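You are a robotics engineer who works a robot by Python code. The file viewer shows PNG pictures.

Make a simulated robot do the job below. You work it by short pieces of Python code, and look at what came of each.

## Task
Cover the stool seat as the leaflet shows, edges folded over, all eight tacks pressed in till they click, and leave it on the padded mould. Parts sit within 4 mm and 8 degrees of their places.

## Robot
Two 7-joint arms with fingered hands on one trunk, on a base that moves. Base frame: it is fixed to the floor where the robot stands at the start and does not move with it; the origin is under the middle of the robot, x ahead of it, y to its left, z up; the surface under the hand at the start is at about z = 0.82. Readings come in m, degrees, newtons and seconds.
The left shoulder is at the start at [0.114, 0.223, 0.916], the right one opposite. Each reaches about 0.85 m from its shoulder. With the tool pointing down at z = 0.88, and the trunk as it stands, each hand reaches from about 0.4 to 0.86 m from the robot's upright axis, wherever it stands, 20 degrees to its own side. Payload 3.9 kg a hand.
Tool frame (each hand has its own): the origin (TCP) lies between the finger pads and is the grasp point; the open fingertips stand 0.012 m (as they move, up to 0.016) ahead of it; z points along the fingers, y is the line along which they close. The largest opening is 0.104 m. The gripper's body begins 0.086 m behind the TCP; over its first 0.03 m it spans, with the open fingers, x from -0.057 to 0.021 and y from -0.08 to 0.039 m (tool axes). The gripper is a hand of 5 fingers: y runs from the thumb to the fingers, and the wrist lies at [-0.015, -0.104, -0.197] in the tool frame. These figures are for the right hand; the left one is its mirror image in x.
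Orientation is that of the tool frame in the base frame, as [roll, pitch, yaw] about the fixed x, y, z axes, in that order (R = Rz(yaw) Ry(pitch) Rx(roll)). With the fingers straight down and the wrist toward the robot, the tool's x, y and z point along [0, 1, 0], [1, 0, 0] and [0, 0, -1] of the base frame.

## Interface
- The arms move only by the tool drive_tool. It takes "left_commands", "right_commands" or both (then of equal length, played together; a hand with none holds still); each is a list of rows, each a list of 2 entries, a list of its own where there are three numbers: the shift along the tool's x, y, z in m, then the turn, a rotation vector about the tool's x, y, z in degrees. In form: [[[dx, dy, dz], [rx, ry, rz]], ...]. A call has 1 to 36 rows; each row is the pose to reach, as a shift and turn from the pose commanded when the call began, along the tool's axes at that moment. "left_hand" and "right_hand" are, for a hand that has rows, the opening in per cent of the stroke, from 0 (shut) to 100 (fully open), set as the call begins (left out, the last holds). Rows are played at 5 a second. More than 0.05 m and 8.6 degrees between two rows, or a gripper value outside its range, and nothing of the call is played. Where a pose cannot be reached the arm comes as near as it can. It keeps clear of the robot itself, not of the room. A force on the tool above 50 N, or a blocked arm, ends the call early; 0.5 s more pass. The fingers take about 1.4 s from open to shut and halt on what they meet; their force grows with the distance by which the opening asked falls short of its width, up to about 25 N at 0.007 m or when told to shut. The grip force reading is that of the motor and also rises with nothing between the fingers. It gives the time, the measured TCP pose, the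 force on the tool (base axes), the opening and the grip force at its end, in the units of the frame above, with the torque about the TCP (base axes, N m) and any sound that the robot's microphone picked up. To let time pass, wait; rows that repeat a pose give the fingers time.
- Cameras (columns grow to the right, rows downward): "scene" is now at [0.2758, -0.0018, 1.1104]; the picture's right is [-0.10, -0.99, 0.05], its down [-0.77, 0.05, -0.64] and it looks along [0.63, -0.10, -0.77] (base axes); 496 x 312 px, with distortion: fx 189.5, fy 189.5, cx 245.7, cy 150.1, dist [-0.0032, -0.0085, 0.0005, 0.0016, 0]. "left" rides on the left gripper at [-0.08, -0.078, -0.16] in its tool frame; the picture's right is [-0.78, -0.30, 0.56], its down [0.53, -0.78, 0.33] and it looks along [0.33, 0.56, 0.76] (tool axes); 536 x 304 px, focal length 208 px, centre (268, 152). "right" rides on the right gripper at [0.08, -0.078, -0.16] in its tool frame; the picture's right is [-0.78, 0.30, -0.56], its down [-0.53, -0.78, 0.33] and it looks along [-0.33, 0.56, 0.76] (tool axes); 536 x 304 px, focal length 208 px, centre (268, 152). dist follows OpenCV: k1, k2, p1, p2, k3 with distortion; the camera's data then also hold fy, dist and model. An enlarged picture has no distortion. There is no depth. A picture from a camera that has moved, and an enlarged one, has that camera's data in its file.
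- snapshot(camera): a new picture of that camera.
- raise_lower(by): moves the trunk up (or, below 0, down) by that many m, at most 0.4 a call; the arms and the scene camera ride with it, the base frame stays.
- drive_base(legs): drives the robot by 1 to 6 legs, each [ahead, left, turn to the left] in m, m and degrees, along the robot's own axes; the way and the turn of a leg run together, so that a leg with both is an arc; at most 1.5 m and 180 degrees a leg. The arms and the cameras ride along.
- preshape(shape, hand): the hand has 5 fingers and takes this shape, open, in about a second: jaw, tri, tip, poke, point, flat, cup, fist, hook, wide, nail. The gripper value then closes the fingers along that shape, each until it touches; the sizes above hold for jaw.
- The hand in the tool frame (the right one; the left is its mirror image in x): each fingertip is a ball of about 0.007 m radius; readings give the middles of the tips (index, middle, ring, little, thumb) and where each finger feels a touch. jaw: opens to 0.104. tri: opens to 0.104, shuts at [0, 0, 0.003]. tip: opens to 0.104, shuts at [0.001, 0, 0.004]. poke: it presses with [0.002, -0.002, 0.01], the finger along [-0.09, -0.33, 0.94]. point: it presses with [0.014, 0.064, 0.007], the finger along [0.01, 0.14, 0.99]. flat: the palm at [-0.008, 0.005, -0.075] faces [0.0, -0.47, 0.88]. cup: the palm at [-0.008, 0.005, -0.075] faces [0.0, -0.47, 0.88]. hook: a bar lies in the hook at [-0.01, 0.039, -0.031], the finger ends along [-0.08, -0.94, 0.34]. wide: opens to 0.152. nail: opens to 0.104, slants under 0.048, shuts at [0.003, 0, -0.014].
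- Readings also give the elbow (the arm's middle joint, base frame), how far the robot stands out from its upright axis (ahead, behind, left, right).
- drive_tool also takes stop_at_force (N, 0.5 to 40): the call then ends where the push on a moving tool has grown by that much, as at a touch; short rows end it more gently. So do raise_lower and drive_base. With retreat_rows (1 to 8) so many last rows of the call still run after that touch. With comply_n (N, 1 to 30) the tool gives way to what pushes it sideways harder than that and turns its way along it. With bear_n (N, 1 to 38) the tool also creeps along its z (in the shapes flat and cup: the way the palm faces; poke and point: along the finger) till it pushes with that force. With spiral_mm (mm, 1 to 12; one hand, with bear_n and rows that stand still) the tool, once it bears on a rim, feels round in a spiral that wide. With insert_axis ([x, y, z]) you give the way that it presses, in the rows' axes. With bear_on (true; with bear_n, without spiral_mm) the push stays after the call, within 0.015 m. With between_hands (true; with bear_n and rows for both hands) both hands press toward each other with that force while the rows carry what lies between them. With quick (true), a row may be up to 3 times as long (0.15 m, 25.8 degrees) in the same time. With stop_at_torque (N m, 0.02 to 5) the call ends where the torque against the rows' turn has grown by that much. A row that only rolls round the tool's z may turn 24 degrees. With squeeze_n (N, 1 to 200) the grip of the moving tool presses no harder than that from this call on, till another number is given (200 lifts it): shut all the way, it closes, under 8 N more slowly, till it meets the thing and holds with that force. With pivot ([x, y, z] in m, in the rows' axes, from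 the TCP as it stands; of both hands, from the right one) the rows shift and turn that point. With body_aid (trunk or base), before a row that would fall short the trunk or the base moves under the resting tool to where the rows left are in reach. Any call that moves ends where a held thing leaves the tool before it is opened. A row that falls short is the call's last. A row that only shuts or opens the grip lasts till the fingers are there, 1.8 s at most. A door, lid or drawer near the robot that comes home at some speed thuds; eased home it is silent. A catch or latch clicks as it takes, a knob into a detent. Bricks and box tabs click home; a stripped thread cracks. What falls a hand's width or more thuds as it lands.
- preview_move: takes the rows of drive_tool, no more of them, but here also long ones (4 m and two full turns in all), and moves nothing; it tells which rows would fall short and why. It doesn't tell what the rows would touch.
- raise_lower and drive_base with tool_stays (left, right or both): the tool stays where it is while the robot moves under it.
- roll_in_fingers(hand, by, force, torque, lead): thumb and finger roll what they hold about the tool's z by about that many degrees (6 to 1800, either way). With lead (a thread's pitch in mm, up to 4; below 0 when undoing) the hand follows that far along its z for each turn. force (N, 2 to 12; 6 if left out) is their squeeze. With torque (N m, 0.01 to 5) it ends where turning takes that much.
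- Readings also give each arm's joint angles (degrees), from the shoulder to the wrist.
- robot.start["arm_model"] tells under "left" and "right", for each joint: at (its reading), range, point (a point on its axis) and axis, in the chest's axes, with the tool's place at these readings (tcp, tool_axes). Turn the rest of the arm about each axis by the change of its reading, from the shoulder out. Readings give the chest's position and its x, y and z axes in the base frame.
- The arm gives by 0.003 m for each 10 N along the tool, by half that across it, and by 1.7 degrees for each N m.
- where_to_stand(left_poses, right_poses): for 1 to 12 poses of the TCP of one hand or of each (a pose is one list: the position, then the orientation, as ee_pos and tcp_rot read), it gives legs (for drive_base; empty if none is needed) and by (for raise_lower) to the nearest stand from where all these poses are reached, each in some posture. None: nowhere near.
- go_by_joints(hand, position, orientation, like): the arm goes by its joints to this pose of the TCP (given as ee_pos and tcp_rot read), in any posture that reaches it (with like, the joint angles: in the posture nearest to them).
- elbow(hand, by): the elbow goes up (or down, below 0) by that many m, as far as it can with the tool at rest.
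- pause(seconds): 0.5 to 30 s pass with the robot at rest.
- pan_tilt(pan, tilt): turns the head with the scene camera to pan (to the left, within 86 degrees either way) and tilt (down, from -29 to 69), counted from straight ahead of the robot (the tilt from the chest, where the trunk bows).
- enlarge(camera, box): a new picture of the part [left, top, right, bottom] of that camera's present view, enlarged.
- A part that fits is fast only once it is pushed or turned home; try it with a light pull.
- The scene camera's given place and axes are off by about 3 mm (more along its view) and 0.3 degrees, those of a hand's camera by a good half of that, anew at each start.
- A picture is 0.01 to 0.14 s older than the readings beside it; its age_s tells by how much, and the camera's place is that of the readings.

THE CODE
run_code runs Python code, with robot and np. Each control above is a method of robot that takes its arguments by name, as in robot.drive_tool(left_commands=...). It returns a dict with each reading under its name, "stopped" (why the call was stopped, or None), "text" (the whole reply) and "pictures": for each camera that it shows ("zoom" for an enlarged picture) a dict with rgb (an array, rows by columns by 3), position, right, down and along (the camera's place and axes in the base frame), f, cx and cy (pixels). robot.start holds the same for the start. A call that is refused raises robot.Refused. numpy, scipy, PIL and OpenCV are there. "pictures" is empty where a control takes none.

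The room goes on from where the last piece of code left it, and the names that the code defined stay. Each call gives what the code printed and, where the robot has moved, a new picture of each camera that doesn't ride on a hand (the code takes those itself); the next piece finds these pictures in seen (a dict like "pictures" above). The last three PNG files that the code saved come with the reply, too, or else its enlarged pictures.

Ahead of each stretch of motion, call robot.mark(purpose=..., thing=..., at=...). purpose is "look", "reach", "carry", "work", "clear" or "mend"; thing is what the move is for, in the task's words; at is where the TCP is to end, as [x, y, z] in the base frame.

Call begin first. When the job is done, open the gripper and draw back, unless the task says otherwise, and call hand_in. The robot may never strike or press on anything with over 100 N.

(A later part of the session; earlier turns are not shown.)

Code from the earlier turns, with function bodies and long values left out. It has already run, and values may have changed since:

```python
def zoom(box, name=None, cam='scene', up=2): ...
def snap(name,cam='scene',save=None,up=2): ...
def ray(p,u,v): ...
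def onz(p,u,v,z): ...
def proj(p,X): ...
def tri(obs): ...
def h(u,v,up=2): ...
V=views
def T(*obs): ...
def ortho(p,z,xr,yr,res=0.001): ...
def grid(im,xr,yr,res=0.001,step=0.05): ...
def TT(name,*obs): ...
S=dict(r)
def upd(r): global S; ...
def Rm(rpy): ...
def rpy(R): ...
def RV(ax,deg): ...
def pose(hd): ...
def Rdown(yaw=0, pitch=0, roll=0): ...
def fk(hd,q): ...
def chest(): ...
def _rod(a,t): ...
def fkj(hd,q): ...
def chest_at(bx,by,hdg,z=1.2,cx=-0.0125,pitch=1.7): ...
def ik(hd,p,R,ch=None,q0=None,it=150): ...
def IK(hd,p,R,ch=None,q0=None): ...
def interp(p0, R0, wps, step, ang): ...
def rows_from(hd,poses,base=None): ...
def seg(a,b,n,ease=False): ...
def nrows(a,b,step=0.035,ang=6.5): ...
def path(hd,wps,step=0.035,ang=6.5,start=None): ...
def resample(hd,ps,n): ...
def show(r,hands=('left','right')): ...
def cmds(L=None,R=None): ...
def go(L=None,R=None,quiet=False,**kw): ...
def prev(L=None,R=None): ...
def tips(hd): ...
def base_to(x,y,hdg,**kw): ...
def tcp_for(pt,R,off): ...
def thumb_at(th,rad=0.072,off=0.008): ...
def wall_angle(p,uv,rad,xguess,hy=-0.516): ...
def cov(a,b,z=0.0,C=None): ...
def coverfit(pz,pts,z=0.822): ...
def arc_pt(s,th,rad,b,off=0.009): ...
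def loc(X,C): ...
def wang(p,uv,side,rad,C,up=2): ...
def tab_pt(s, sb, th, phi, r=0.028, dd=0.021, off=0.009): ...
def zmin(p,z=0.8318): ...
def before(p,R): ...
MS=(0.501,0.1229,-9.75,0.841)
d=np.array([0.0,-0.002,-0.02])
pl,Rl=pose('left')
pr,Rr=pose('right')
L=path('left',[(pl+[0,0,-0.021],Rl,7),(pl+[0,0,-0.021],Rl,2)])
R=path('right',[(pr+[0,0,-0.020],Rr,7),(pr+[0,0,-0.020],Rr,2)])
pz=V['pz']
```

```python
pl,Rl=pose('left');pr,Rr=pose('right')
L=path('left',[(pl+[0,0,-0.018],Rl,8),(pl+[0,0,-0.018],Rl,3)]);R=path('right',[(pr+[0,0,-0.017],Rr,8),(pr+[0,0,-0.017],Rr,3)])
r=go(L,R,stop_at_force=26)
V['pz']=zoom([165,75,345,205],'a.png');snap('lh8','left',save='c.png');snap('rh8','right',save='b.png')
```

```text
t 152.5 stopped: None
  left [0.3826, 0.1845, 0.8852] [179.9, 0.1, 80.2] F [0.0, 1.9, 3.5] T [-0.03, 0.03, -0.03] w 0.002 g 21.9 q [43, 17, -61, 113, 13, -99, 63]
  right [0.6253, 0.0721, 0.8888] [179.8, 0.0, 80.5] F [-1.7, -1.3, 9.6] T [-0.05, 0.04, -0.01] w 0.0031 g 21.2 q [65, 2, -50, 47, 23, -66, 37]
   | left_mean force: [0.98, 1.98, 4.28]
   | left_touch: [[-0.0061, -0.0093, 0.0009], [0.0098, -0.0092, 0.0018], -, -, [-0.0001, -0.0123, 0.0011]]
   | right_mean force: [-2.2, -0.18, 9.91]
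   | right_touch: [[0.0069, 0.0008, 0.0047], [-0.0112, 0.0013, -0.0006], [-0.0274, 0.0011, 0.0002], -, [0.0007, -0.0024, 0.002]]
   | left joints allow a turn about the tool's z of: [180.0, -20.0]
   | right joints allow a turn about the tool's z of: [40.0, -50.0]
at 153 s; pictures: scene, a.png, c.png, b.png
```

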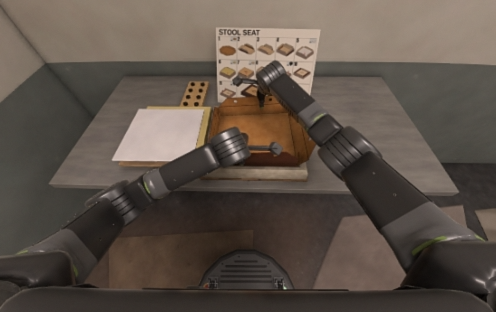

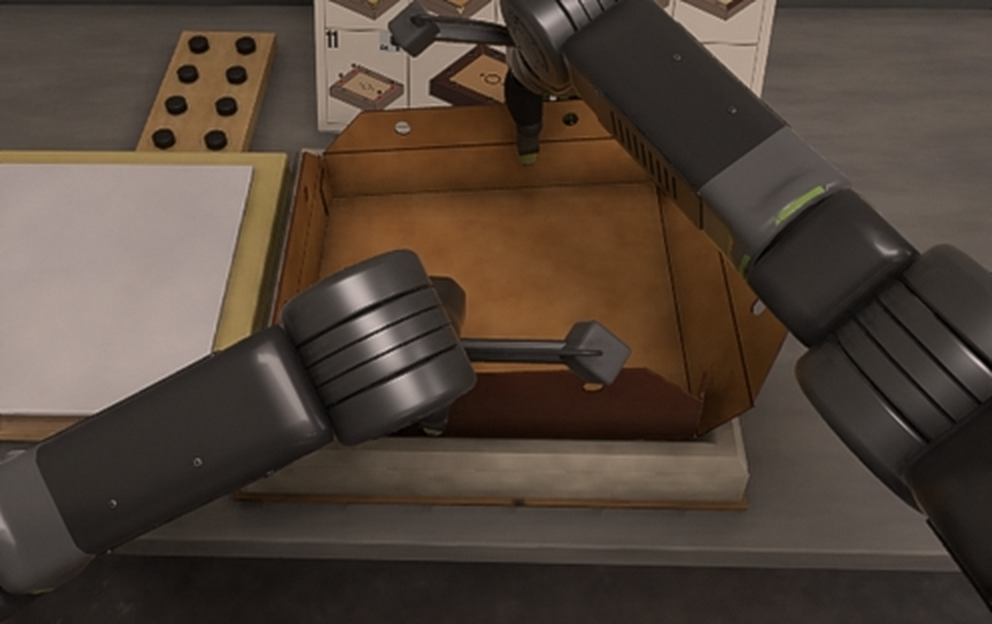

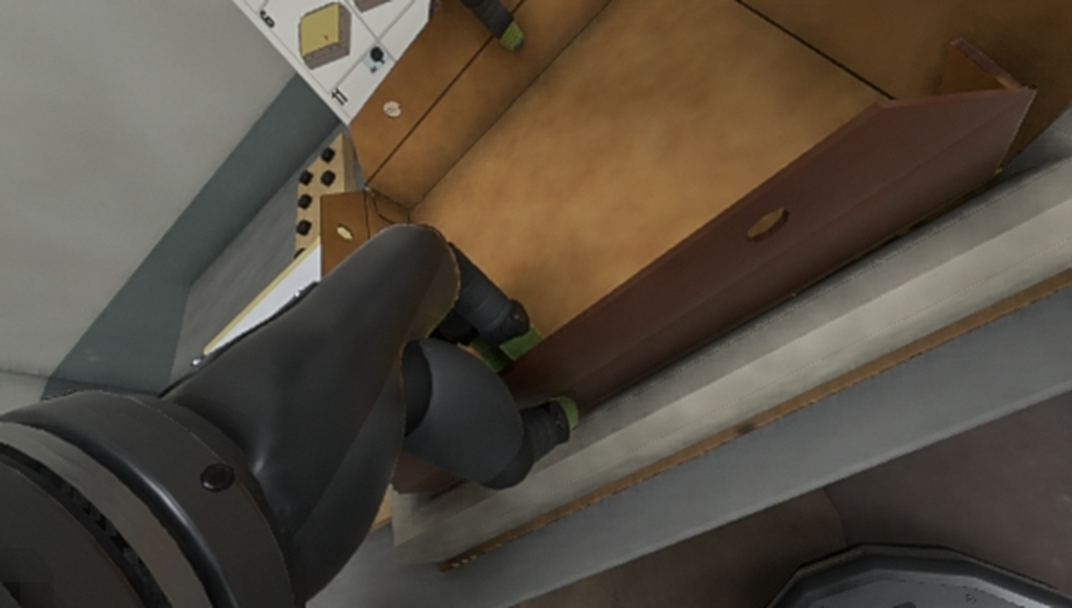

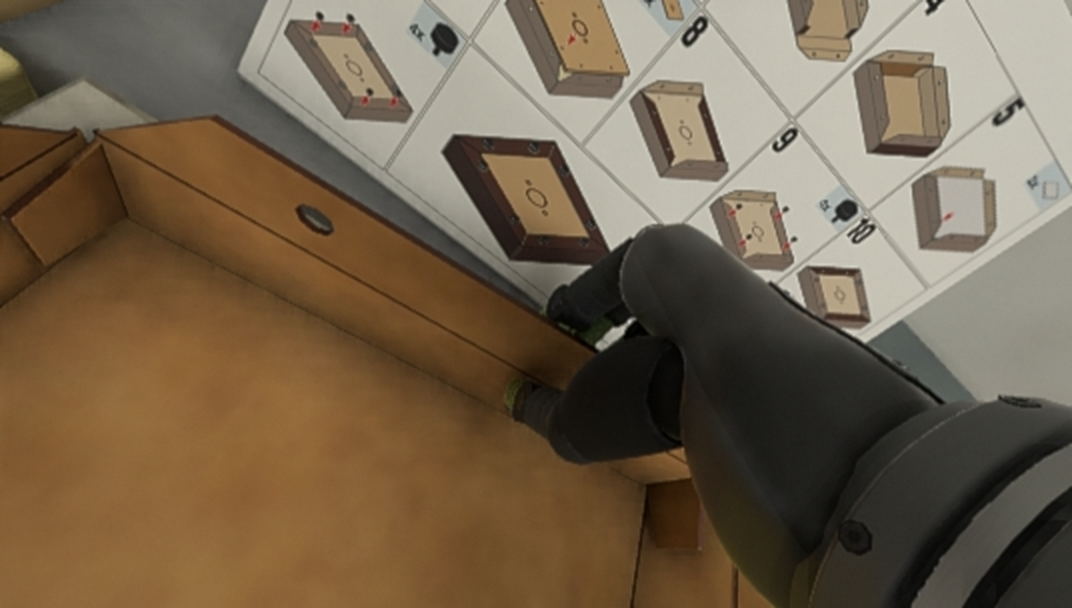

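```python
MT=(0.497,0.1245,-9.75,0.841)   # mould in the hands' frame
def mo(u,v,z=0.0): return cov(u,v,z,MT)
RM=Rdown(MT[2])
pr,Rr=pose('right')
robot.mark(purpose="work", thing="cover, press the panel down in the mould", at=mo(0,-0.07,0.013).round(3).tolist())
R=[(pr,Rr)]*3+path('right',[(pr+[0,0,0.035],Rr,1),(pr+[-0.003,0,0.075],Rr,2),(mo(0.075,-0.055,0.122),RM,2),(mo(0.025,-0.068,0.095),RM,2),(mo(0.015,-0.07,0.04),RM,3)])
prev(R=R)
r=go(R=R,right_hand=35)
V['pz']=zoom([165,75,345,205],'a.png');snap('lh8','left',save='c.png')
```

```text
every row is in reach
right fingertips at the last pose, as now bent (base frame): [[0.506, 0.057, 0.872], [0.505, 0.039, 0.875], [0.501, 0.023, 0.876], [0.519, 0.004, 0.888], [0.494, 0.052, 0.874]]
t 157.5 stopped: None
  right [0.4997, 0.0509, 0.8773] [-180.0, -0.1, 80.4] F [-0.2, -0.2, 0.1] T [-0.02, 0.0, -0.01] w 0.0377 g 0.0 q [48, 20, -49, 90, 20, -83, 47]
   | left_touch: [[-0.007, -0.0098, 0.0015], [0.0096, -0.0106, 0.0009], -, -, [0.0, -0.013, 0.0014]]
   | right joints allow a turn about the tool's z of: [90.0, -120.0]
at 158 s; pictures: scene, a.png, c.png
```

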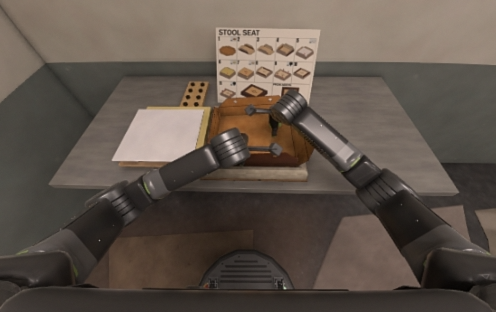

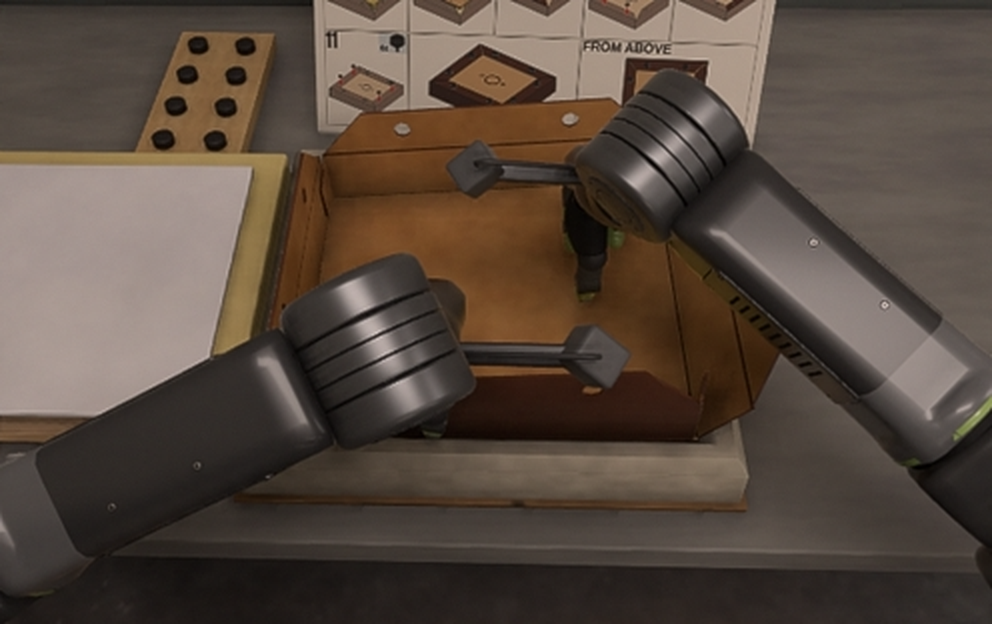

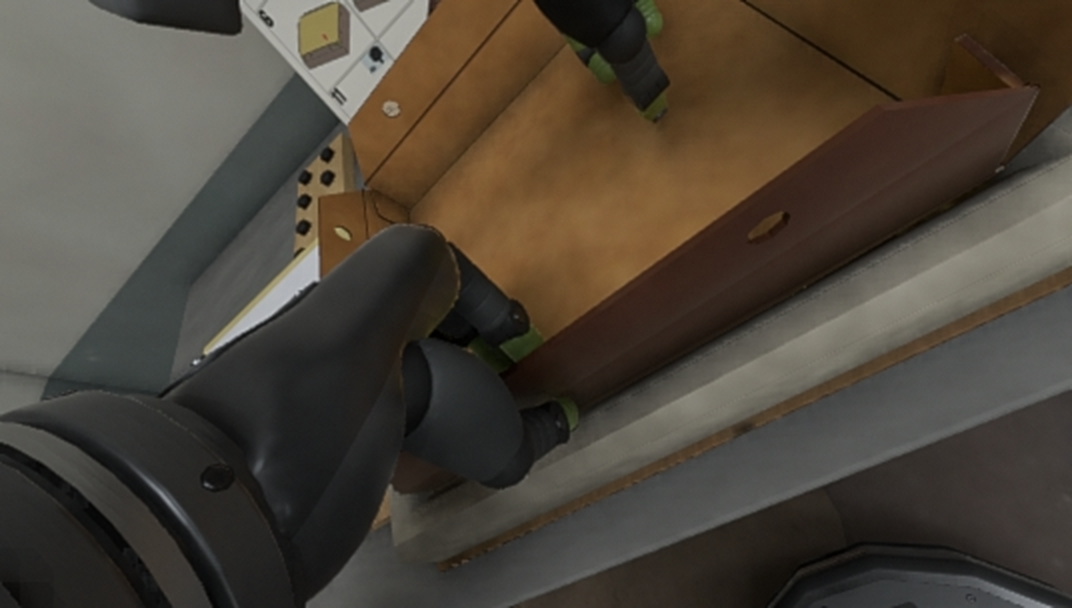

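```python
pl,Rl=pose('left');pr,Rr=pose('right')
L=[(pl,Rl)]*3+path('left',[(pl+[0,0,0.03],Rl,1),(pl+[0,0.01,0.07],Rl,2),(mo(-0.11,0.13,0.125),Rdown(-25),3)])
prev(L=L)
r=go(L=L,left_hand=45)
R=path('right',[(pr+[0,0.002,-0.036],Rr,12)])
r=go(R=R,stop_at_force=28)
V['pz']=zoom([165,75,345,205],'a.png');snap('lh8','left',save='c.png');snap('rh8','right',save='b.png')
```

```text
every row is in reach
left fingertips at the last pose, as now bent (base frame): [[0.402, 0.267, 0.963], [0.409, 0.281, 0.963], [0.421, 0.294, 0.964], [0.465, 0.291, 0.976], [0.393, 0.278, 0.962]]
t 161.5 stopped: None
  left [0.4078, 0.2684, 0.9673] [179.7, -0.3, 64.9] F [-1.1, -0.2, -0.3] T [-0.02, -0.04, -0.01] w 0.0461 g 0.1 q [46, 32, -45, 122, 36, -94, 42]
   | left joints allow a turn about the tool's z of: [220.0, -30.0]
t 164.4 stopped: None
  right [0.5028, 0.0539, 0.8463] [179.7, -0.1, 80.3] F [-1.4, 0.1, 12.1] T [0.04, -0.08, -0.02] w 0.0363 g 0.0 q [45, 19, -50, 87, 17, -78, 47]
   | right_touch: [[0.0098, 0.0249, 0.0118], [-0.0078, 0.023, 0.0117], -, -, [0.0039, -0.0293, 0.0113]]
   | right joints allow a turn about the tool's z of: [110.0, -120.0]
at 164 s; pictures: scene, a.png, c.png, b.png
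```

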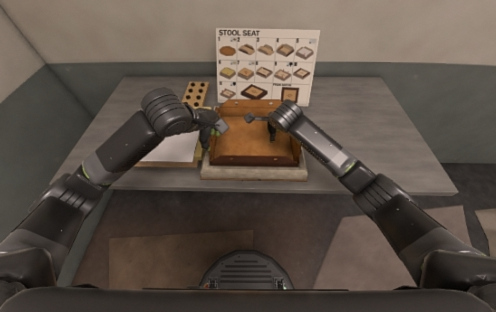

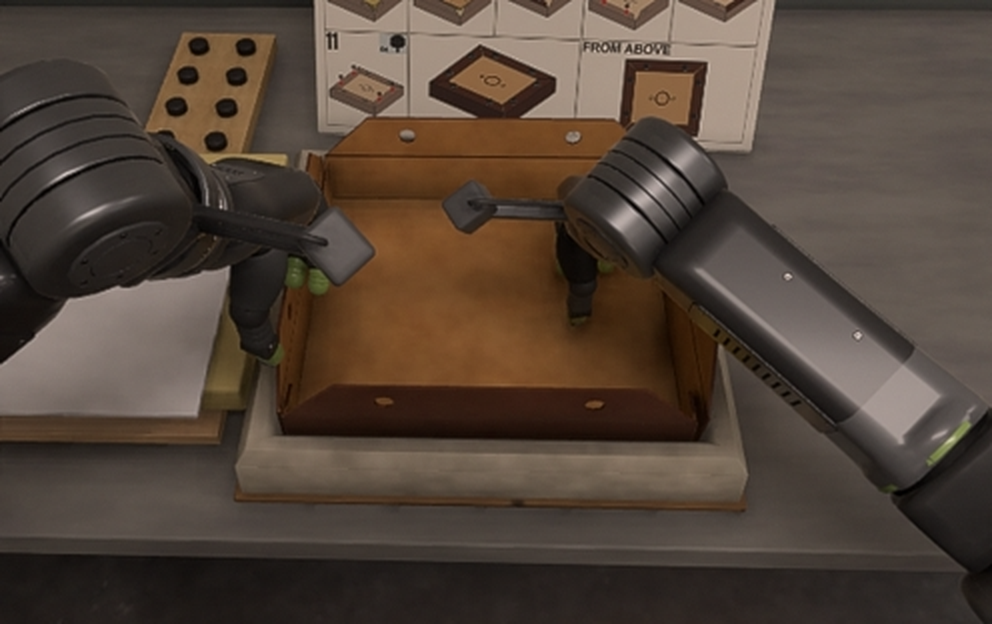

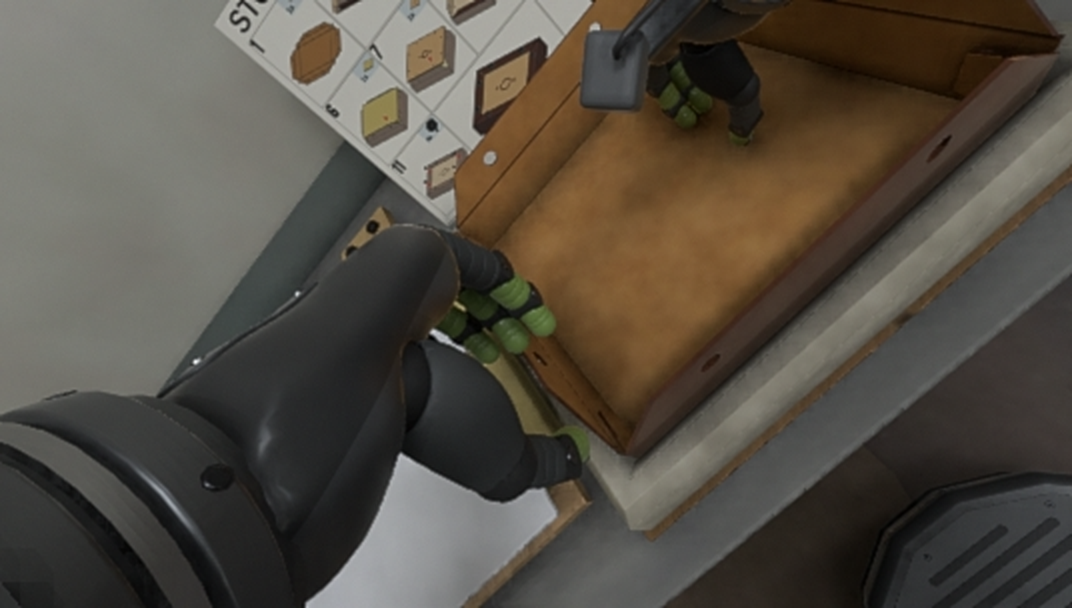

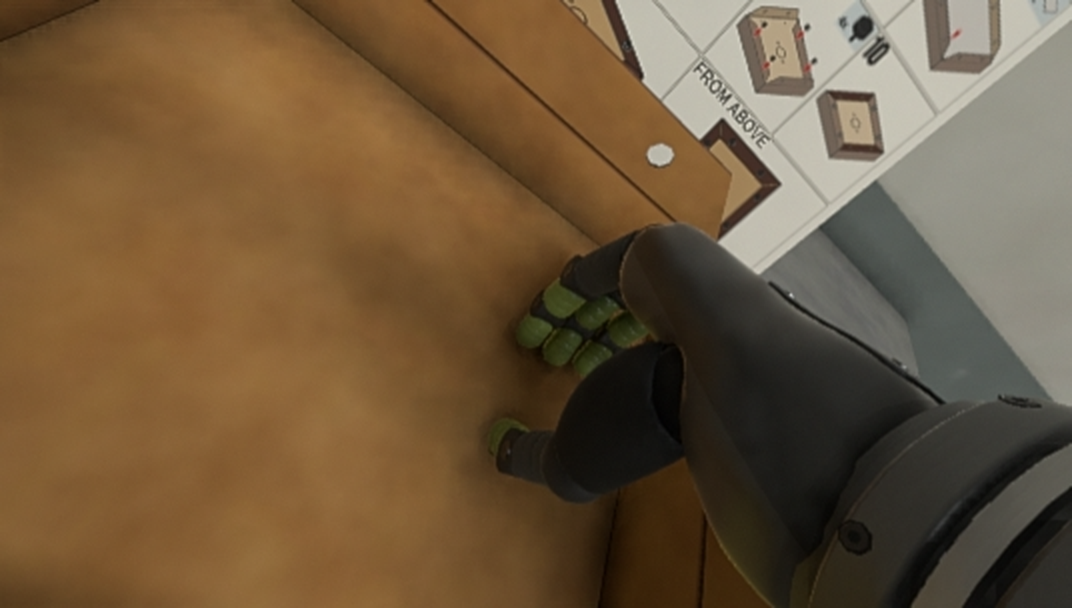

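```python
pr,Rr=pose('right')
r=go(R=path('right',[(pr+[0,0,-0.005],Rr,3),(pr+[0,0,-0.005],Rr,2)]),stop_at_force=16)
V['pz']=zoom([195,90,320,190],'a.png');snap('lh8','left',save='c.png')
```

```text
t 165.9 stopped: None
  right [0.503, 0.0543, 0.8472] [-179.9, -0.3, 80.3] F [-1.5, -0.5, 20.8] T [0.09, 0.12, -0.02] w 0.0363 g 0.1 q [45, 19, -50, 86, 18, -78, 47]
   | left_mean force: [-0.08, 0.0, -0.09]
   | right_mean force: [-2.47, -0.94, 20.56]
   | right_touch: [[0.01, 0.0271, 0.0126], [-0.0089, 0.0248, 0.0121], -, -, [0.0029, -0.0304, 0.0115]]
   | right joints allow a turn about the tool's z of: [100.0, -120.0]
at 166 s; pictures: scene, a.png, c.png
```

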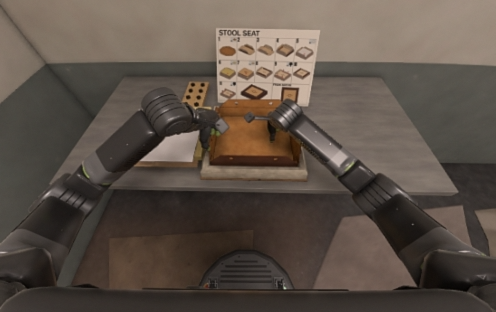

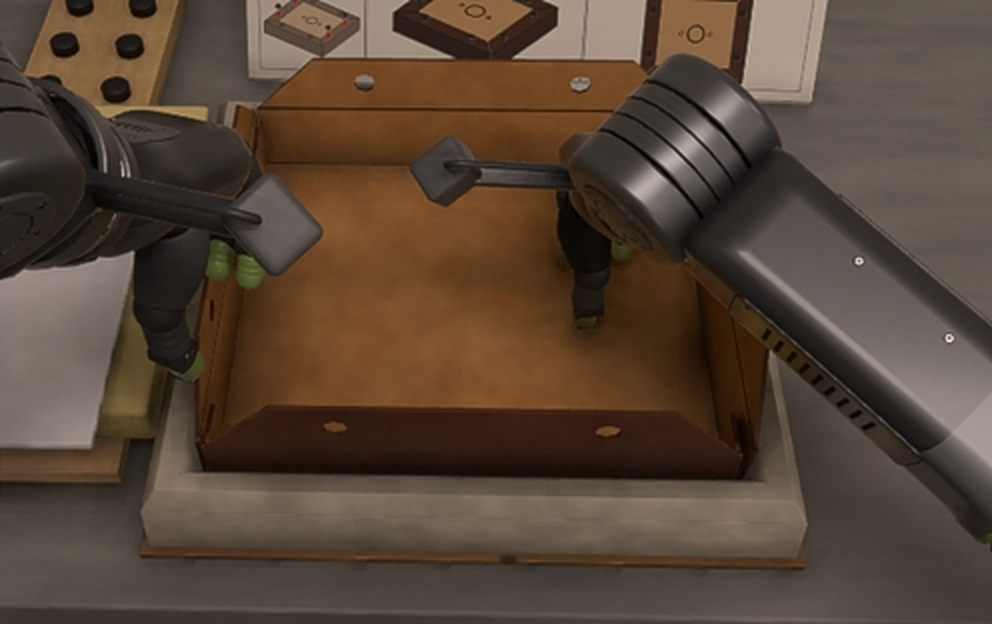

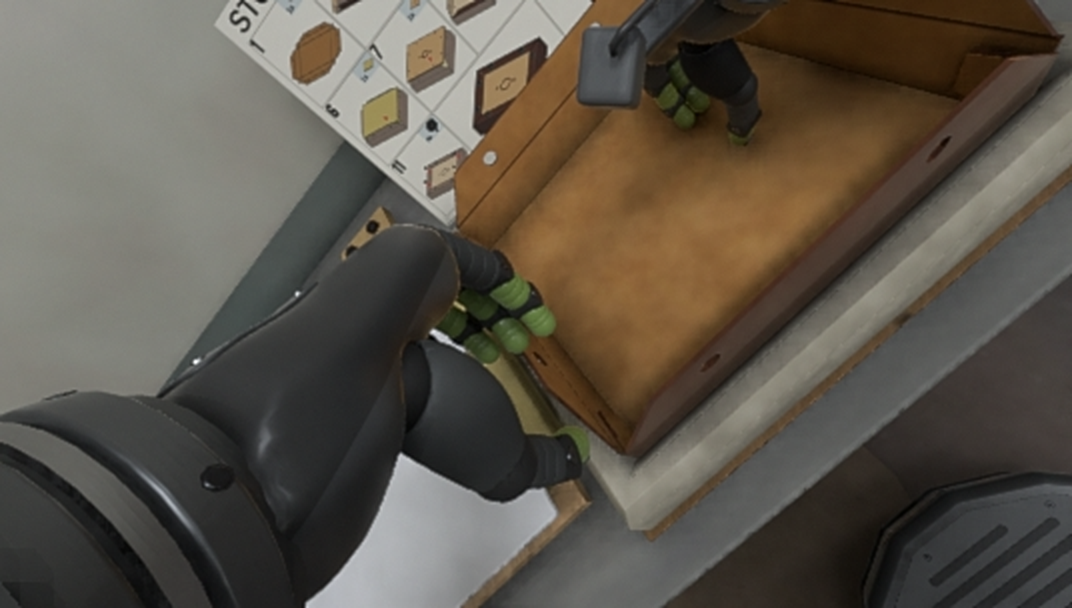

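```python
p=seen['scene']
for uv in ((65,232),(30,270),(108,238)): print(loc(onz(p,*uv,0.0),MT))
print(loc(onz(p,48,186,0.82),MT),loc(onz(p,124,76,0.82),MT))
robot.mark(purpose="clear", thing="cover in the mould", at=mo(-0.01,-0.03,0.14).round(3).tolist())
pr,Rr=pose('right')
r=go(R=path('right',[(pr+[0,0,0.04],Rr,2),(pr+[0,-0.0,0.125],RM,3)]))
r=upd(robot.preshape(shape='tip',hand='right'));print(r['right_fingertips'],r['right_width'])
V['pz']=zoom([100,70,330,200],'a.png');snap('lh9','left',save='c.png');snap('rh9','right',save='b.png')
```

```text
[-0.1743  1.3351 -0.841 ]
[-0.4205  1.4419 -0.841 ]
[-0.2018  0.9982 -0.841 ]
[-0.2035  0.7171 -0.021 ] [ 0.4772  0.729  -0.021 ]
t 167.4 stopped: None
  right [0.4995, 0.0535, 0.9607] [-179.7, 0.4, 80.2] F [-0.5, -0.2, -0.4] T [0.0, -0.02, 0.01] w 0.0356 g 0.1 q [55, 19, -46, 94, 24, -94, 45]
   | right joints allow a turn about the tool's z of: [40.0, -130.0]
[[0.0003, 0.0573, 0.0033], [-0.0093, -0.0043, -0.0446], [-0.0244, -0.0073, -0.0533], [-0.0361, -0.0085, -0.0577], [-0.0007, -0.0599, 0.0026]] 0.1025
at 168 s; pictures: scene, a.png, c.png, b.png
```

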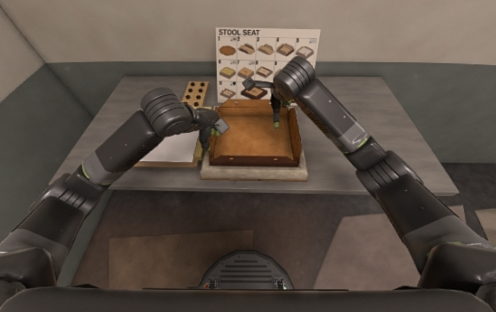

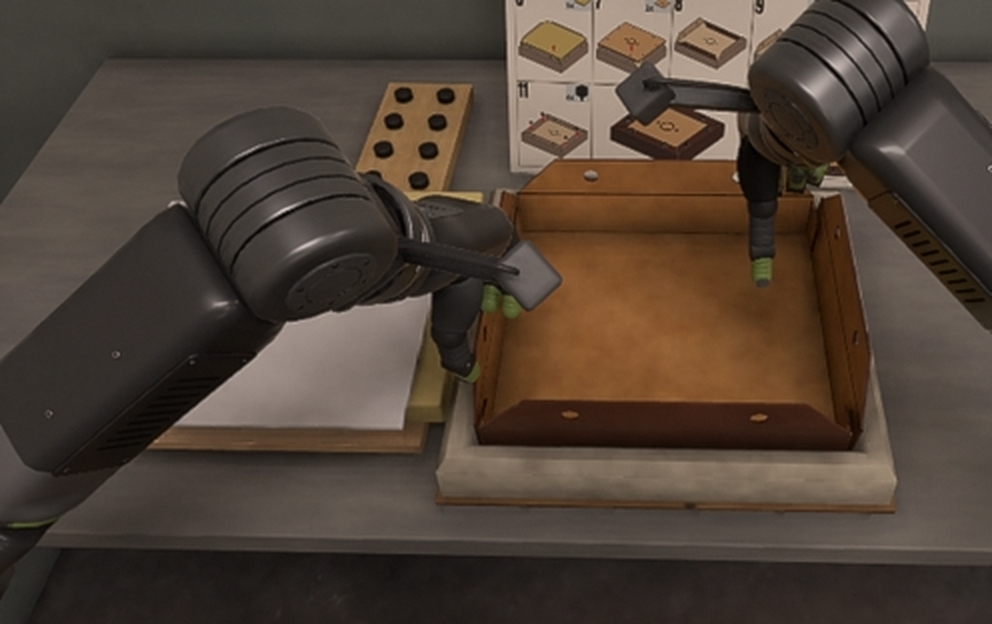

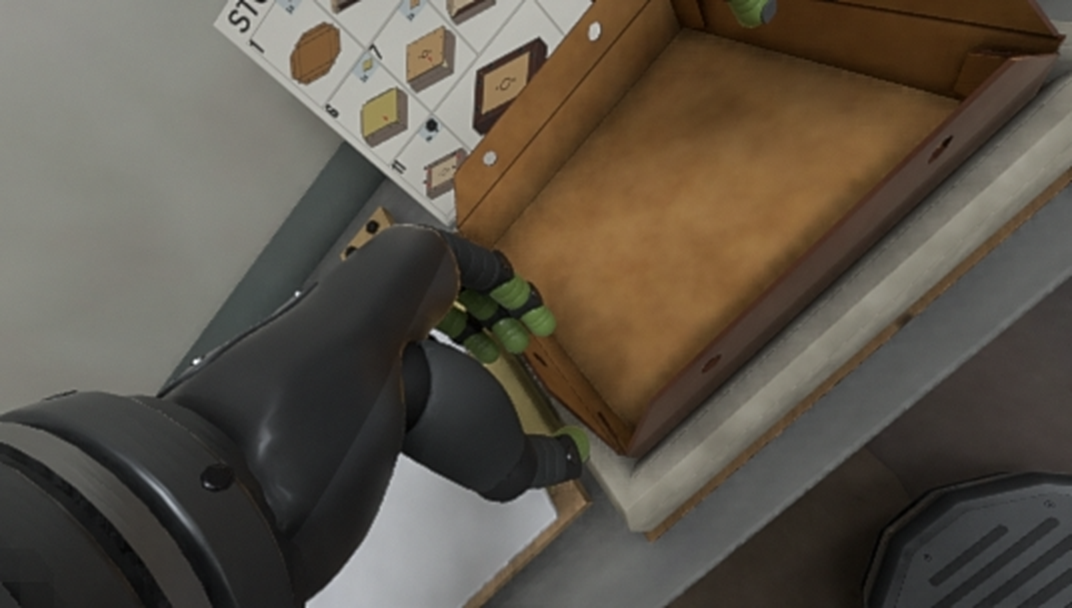

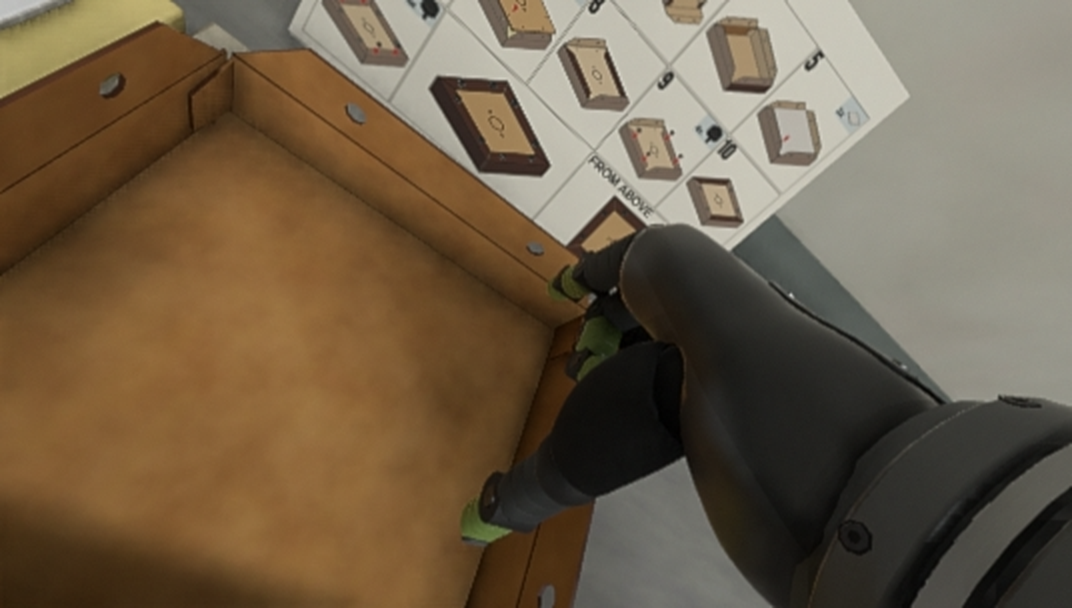

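```python
pr,Rr=pose('right')
def tool_plane(p,uv,pr,Rr,x):
    o,d=ray(p,*h(*uv));o=Rr.T@(o-pr);d=Rr.T@d;return o+d*(x-o[0])/d[0]
for nm,uv,x in [('mid DIP',(577,367),-0.002),('mid PIP',(598,306),-0.002),('idx tip',(563,286),0.0003),('thumb tip',(478,525),-0.0007),('thumb IP',(490,493),0.007)]:
    print(nm,tool_plane(V['rh9'],uv,pr,Rr,x))
print(proj(V['rh9'],tips('right'))*2+0.5)
for nm,obs in [('panel FL',(('rh9',232,112,2),('pz',521,231,2))),('panel FR',(('rh9',553,328,2),('lh9',683,29,2),('pz',806,234,2))),('holeFl',(('rh9',355,113,2),('lh9',489,157,2),('pz',590,175,2))),('holeFr',(('rh9',535,248,2),('lh9',594,31,2))),('holeNl',(('lh9',710,362,2),('pz',570,414,2))),('holeNr',(('lh9',940,148,2),('pz',757,417,2))),('holeLf',(('rh9',111,85,2),('lh9',505,270,2))),('holeLn',(('lh9',541,357,2),('pz',486,333,2))),('holeRn',(('rh9',546,596,2),('pz',856,337,2)))]:
    X,res=T(*obs);print(nm,loc(X,MT),X[2].round(4),res)
print(loc(onz(V['rh9'],*h(232,112),0.835),MT),loc(onz(V['rh9'],*h(553,328),0.835),MT),loc(onz(V['lh9'],*h(683,29),0.835),MT))
V['ps']=zoom([105,135,215,185],'a.png')
```

```text
mid DIP [-0.002  0.001 -0.032]
mid PIP [-0.002   0.0317 -0.0349]
idx tip [ 0.0003  0.0586 -0.0003]
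thumb tip [-0.0007 -0.0622  0.003 ]
thumb IP [ 0.007  -0.0528 -0.013 ]
[[558.4134 290.1646]
 [608.3884 380.9592]
 [651.4603 402.5399]
 [681.2286 417.8417]
 [480.75   518.7143]]
panel FL [0.1234 0.1411 0.0079] 0.8489 [0.0014, 0.0014]
panel FR [ 0.1349 -0.1424 -0.0066] 0.8344 [0.0033, 0.0029, 0.0035]
holeFl [0.124  0.07   0.0753] 0.9163 [0.0016, 0.0031, 0.0028]
holeFr [ 0.1305 -0.0667  0.0675] 0.9085 [0.0017, 0.0017]
holeNl [-0.1401  0.0694  0.0748] 0.9158 [0.0002, 0.0002]
holeNr [-0.138  -0.0669  0.0695] 0.9105 [0.0012, 0.0012]
holeLf [0.0504 0.1386 0.0545] 0.8955 [0.017, 0.017]
holeLn [-0.0654  0.1396  0.0748] 0.9158 [0.002, 0.002]
holeRn [-0.0595 -0.1492  0.0678] 0.9088 [0.0024, 0.0024]
[ 0.1317  0.1462 -0.006 ] [ 0.1332 -0.1384 -0.006 ] [ 0.1311 -0.1431 -0.006 ]
at 168 s; pictures: a.png
```

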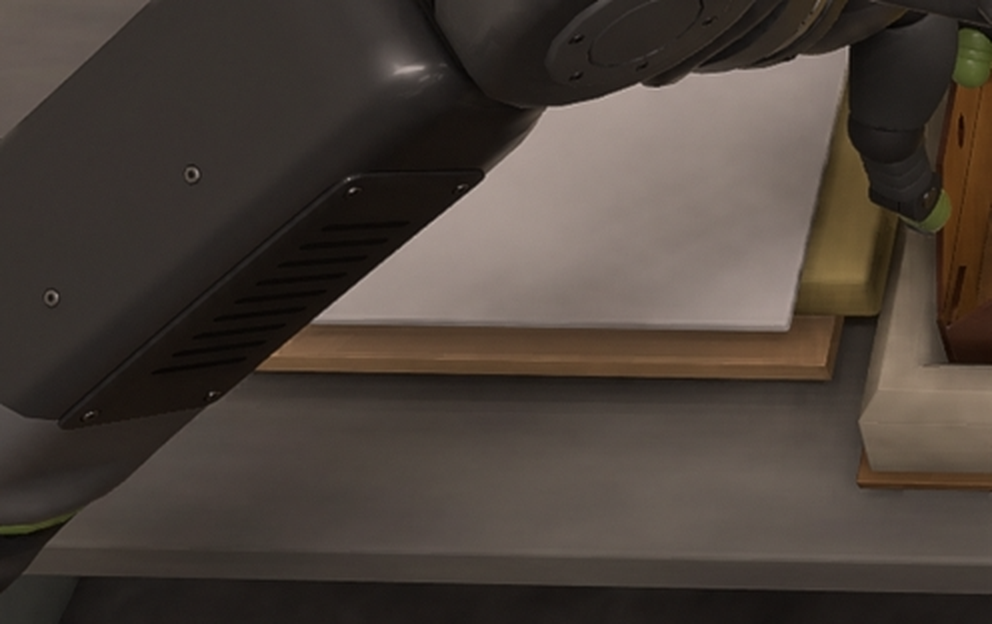

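```python
MT=(0.4945,0.1265,-9.75,0.0)
def mo(u,v,z): return cov(u,v,z,MT)
IT=np.array([0.0003,0.0573,0.0033]);TL45=np.array([0.0,-0.031,0.003])
print(S['left_fingertips'])
RLn=Rdown(MT[2]-10)
robot.mark(purpose="work", thing="cover, spread the flaps", at=mo(0.093,-0.04,0.914).round(3).tolist())
L=path('left',[(tcp_for(mo(-0.112,0.075,0.955),RLn,TL45),RLn,3),(tcp_for(mo(-0.112,0.06,0.914),RLn,TL45),RLn,2),(tcp_for(mo(-0.135,0.06,0.914),RLn,TL45),RLn,2),(tcp_for(mo(-0.149,0.06,0.911),RLn,TL45),RLn,2),(tcp_for(mo(-0.149,0.06,0.911),RLn,TL45),RLn,1),(tcp_for(mo(-0.12,0.065,0.92),RLn,TL45),RLn,2)])
R=path('right',[(tcp_for(mo(0.10,-0.045,0.94),RM,IT),RM,3),(tcp_for(mo(0.112,-0.04,0.914),RM,IT),RM,2),(tcp_for(mo(0.135,-0.04,0.914),RM,IT),RM,2),(tcp_for(mo(0.150,-0.04,0.911),RM,IT),RM,2),(tcp_for(mo(0.150,-0.04,0.911),RM,IT),RM,1),(tcp_for(mo(0.12,-0.045,0.92),RM,IT),RM,2)])
prev(L,R)
r=go(L,R)
V['pz']=zoom([195,85,320,185],'a.png');snap('lh9','left',save='c.png');snap('rh9','right',save='b.png')
```

```text
[[-0.0072, 0.0305, 0.0039], [0.0117, 0.0307, 0.0034], [0.0268, 0.0313, -0.0001], [0.0424, 0.0332, -0.012], [-0.0001, -0.0306, 0.0024]]
every row is in reach
left fingertips at the last pose, as now bent (base frame): [[0.444, 0.185, 0.917], [0.45, 0.202, 0.917], [0.456, 0.216, 0.92], [0.464, 0.231, 0.932], [0.389, 0.212, 0.918]]
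right fingertips at the last pose, as now bent (base frame): [[0.606, 0.062, 0.919], [0.544, 0.063, 0.966], [0.538, 0.048, 0.975], [0.535, 0.037, 0.979], [0.491, 0.081, 0.92]]
t 171.3 stopped: None
  left [0.4169, 0.2013, 0.9209] [-179.7, 0.2, 70.3] F [0.6, 0.4, 0.8] T [0.02, -0.02, -0.03] w 0.0477 g 0.1 q [47, 21, -54, 112, 24, -94, 49]
  right [0.551, 0.0712, 0.9221] [-179.9, -0.1, 80.2] F [-0.4, 0.0, 0.4] T [-0.01, -0.03, 0.0] w 0.1041 g 0.0 q [56, 12, -48, 78, 21, -84, 43]
   | left joints allow a turn about the tool's z of: [190.0, -30.0]
   | right joints allow a turn about the tool's z of: [80.0, -100.0]
at 171 s; pictures: scene, a.png, c.png, b.png
```

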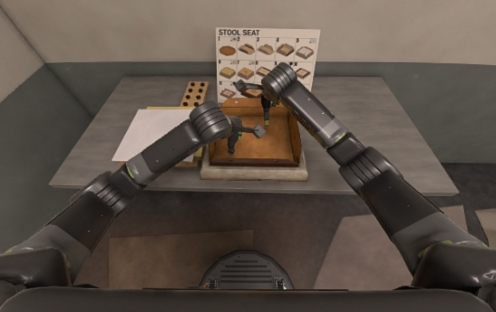

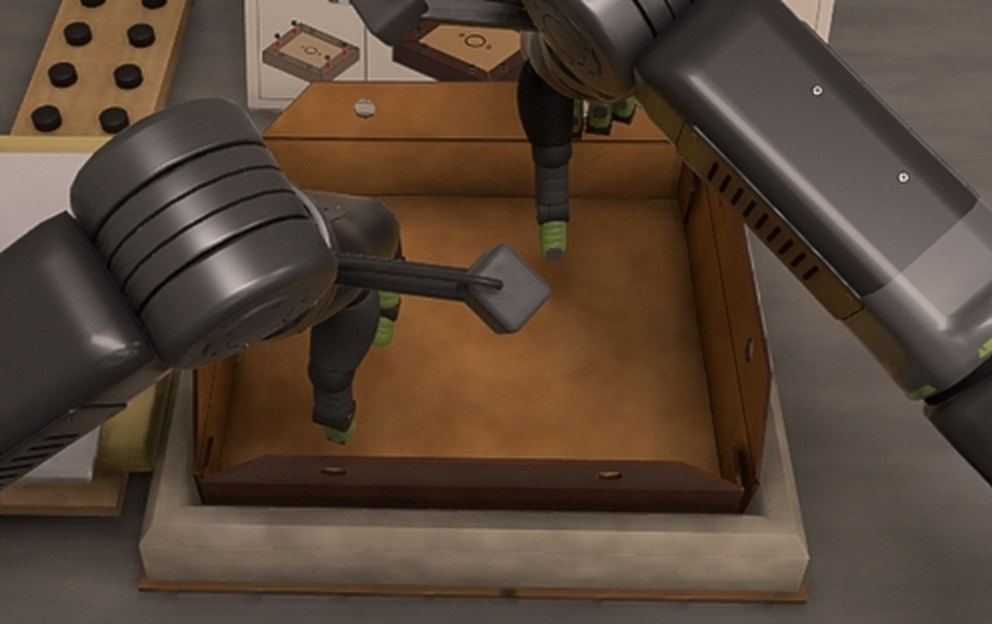

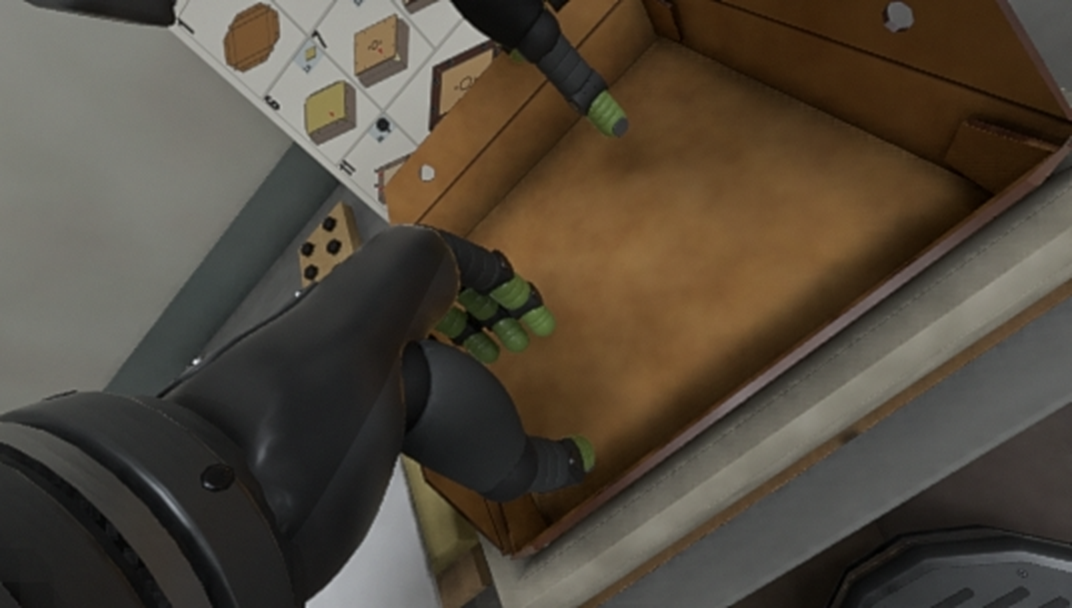

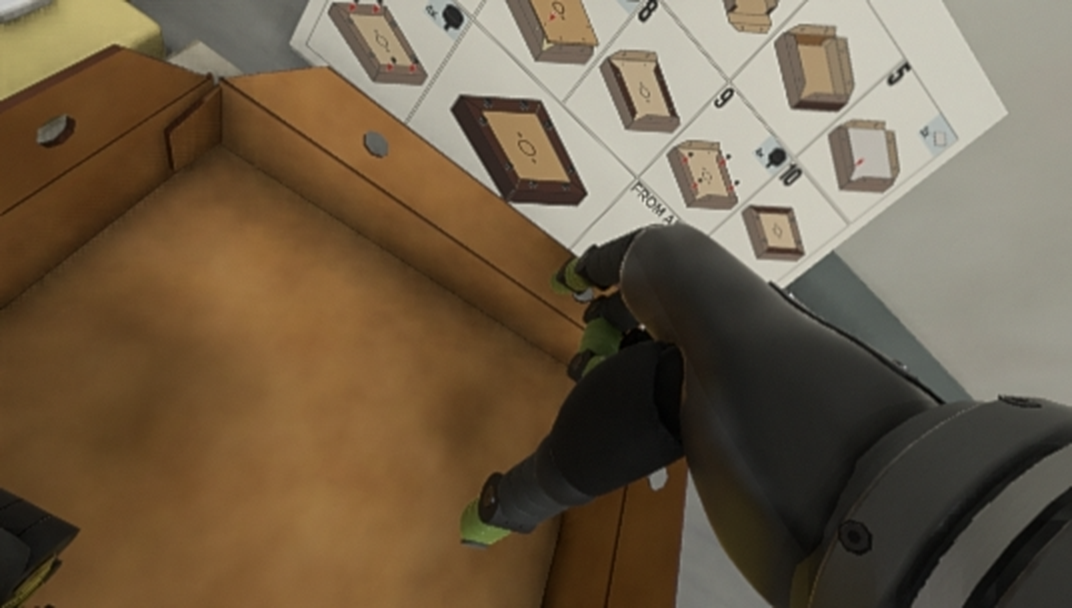

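```python
T6=np.array([0.0,-0.039,0.003])
RLc=Rdown(MT[2]-65,13);RRc=Rdown(MT[2]+65,13)
def LT(u,v,z,R=None): R=RLc if R is None else R; return (tcp_for(mo(u,v,z),R,T6),R)
def RT(u,v,z,R=None): R=RRc if R is None else R; return (tcp_for(mo(u,v,z),R,T6),R)
L=path('left',[(*LT(0.0,0.118,0.917),10),(*LT(0.005,0.145,0.914),2),(*LT(0.005,0.163,0.911),2),(*LT(0.005,0.163,0.911),1),(*LT(0.005,0.14,0.925),2),(*LT(0.005,0.15,0.96),2)])
R=path('right',[(*RT(0.0,-0.118,0.917),10),(*RT(0.005,-0.145,0.914),2),(*RT(0.005,-0.163,0.911),2),(*RT(0.005,-0.163,0.911),1),(*RT(0.005,-0.14,0.925),2),(*RT(0.005,-0.13,0.96),2)])
prev(L,R)
r=go(L,R,left_hand=60,right_hand=60)
print(r['left_fingertips'],r['right_fingertips'])
V['pz']=zoom([100,70,330,200],'a.png');snap('lh9','left',save='c.png');snap('rh9','right',save='b.png')
```

```text
every row is in reach
left fingertips at the last pose, as now bent (base frame): [[0.537, 0.207, 0.974], [0.555, 0.211, 0.974], [0.57, 0.215, 0.978], [0.585, 0.22, 0.99], [0.528, 0.269, 0.961]]
right fingertips at the last pose, as now bent (base frame): [[0.531, 0.077, 0.984], [0.496, 0.011, 1.017], [0.507, -0.002, 1.024], [0.514, -0.01, 1.03], [0.464, -0.019, 0.956]]
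t 175.6 stopped: None
  left [0.5355, 0.2388, 0.9727] [166.8, 0.1, 15.2] F [-0.8, -0.8, -0.3] T [-0.02, -0.04, -0.02] w 0.0618 g 0.1 q [58, 30, -45, 78, 85, -65, -36]
  right [0.4976, 0.0274, 0.9705] [167.0, 0.0, 145.4] F [0.3, 0.2, 0.0] T [0.01, 0.02, 0.0] w 0.0666 g 0.0 q [55, 32, -40, 82, 80, -69, -34]
   | left joints allow a turn about the tool's z of: [70.0, -200.0]
   | right joints allow a turn about the tool's z of: [120.0, -100.0]
[[-0.0062, 0.0378, 0.004], [0.0109, 0.0381, 0.0033], [0.0268, 0.0391, -0.0004], [0.0434, 0.0409, -0.0121], [-0.0003, -0.0388, 0.0028]] [[-0.0001, 0.038, 0.0041], [-0.0089, -0.004, -0.047], [-0.0242, -0.0074, -0.0567], [-0.0354, -0.0073, -0.0621], [-0.0001, -0.039, 0.0042]]
at 176 s; pictures: scene, a.png, c.png, b.png
```

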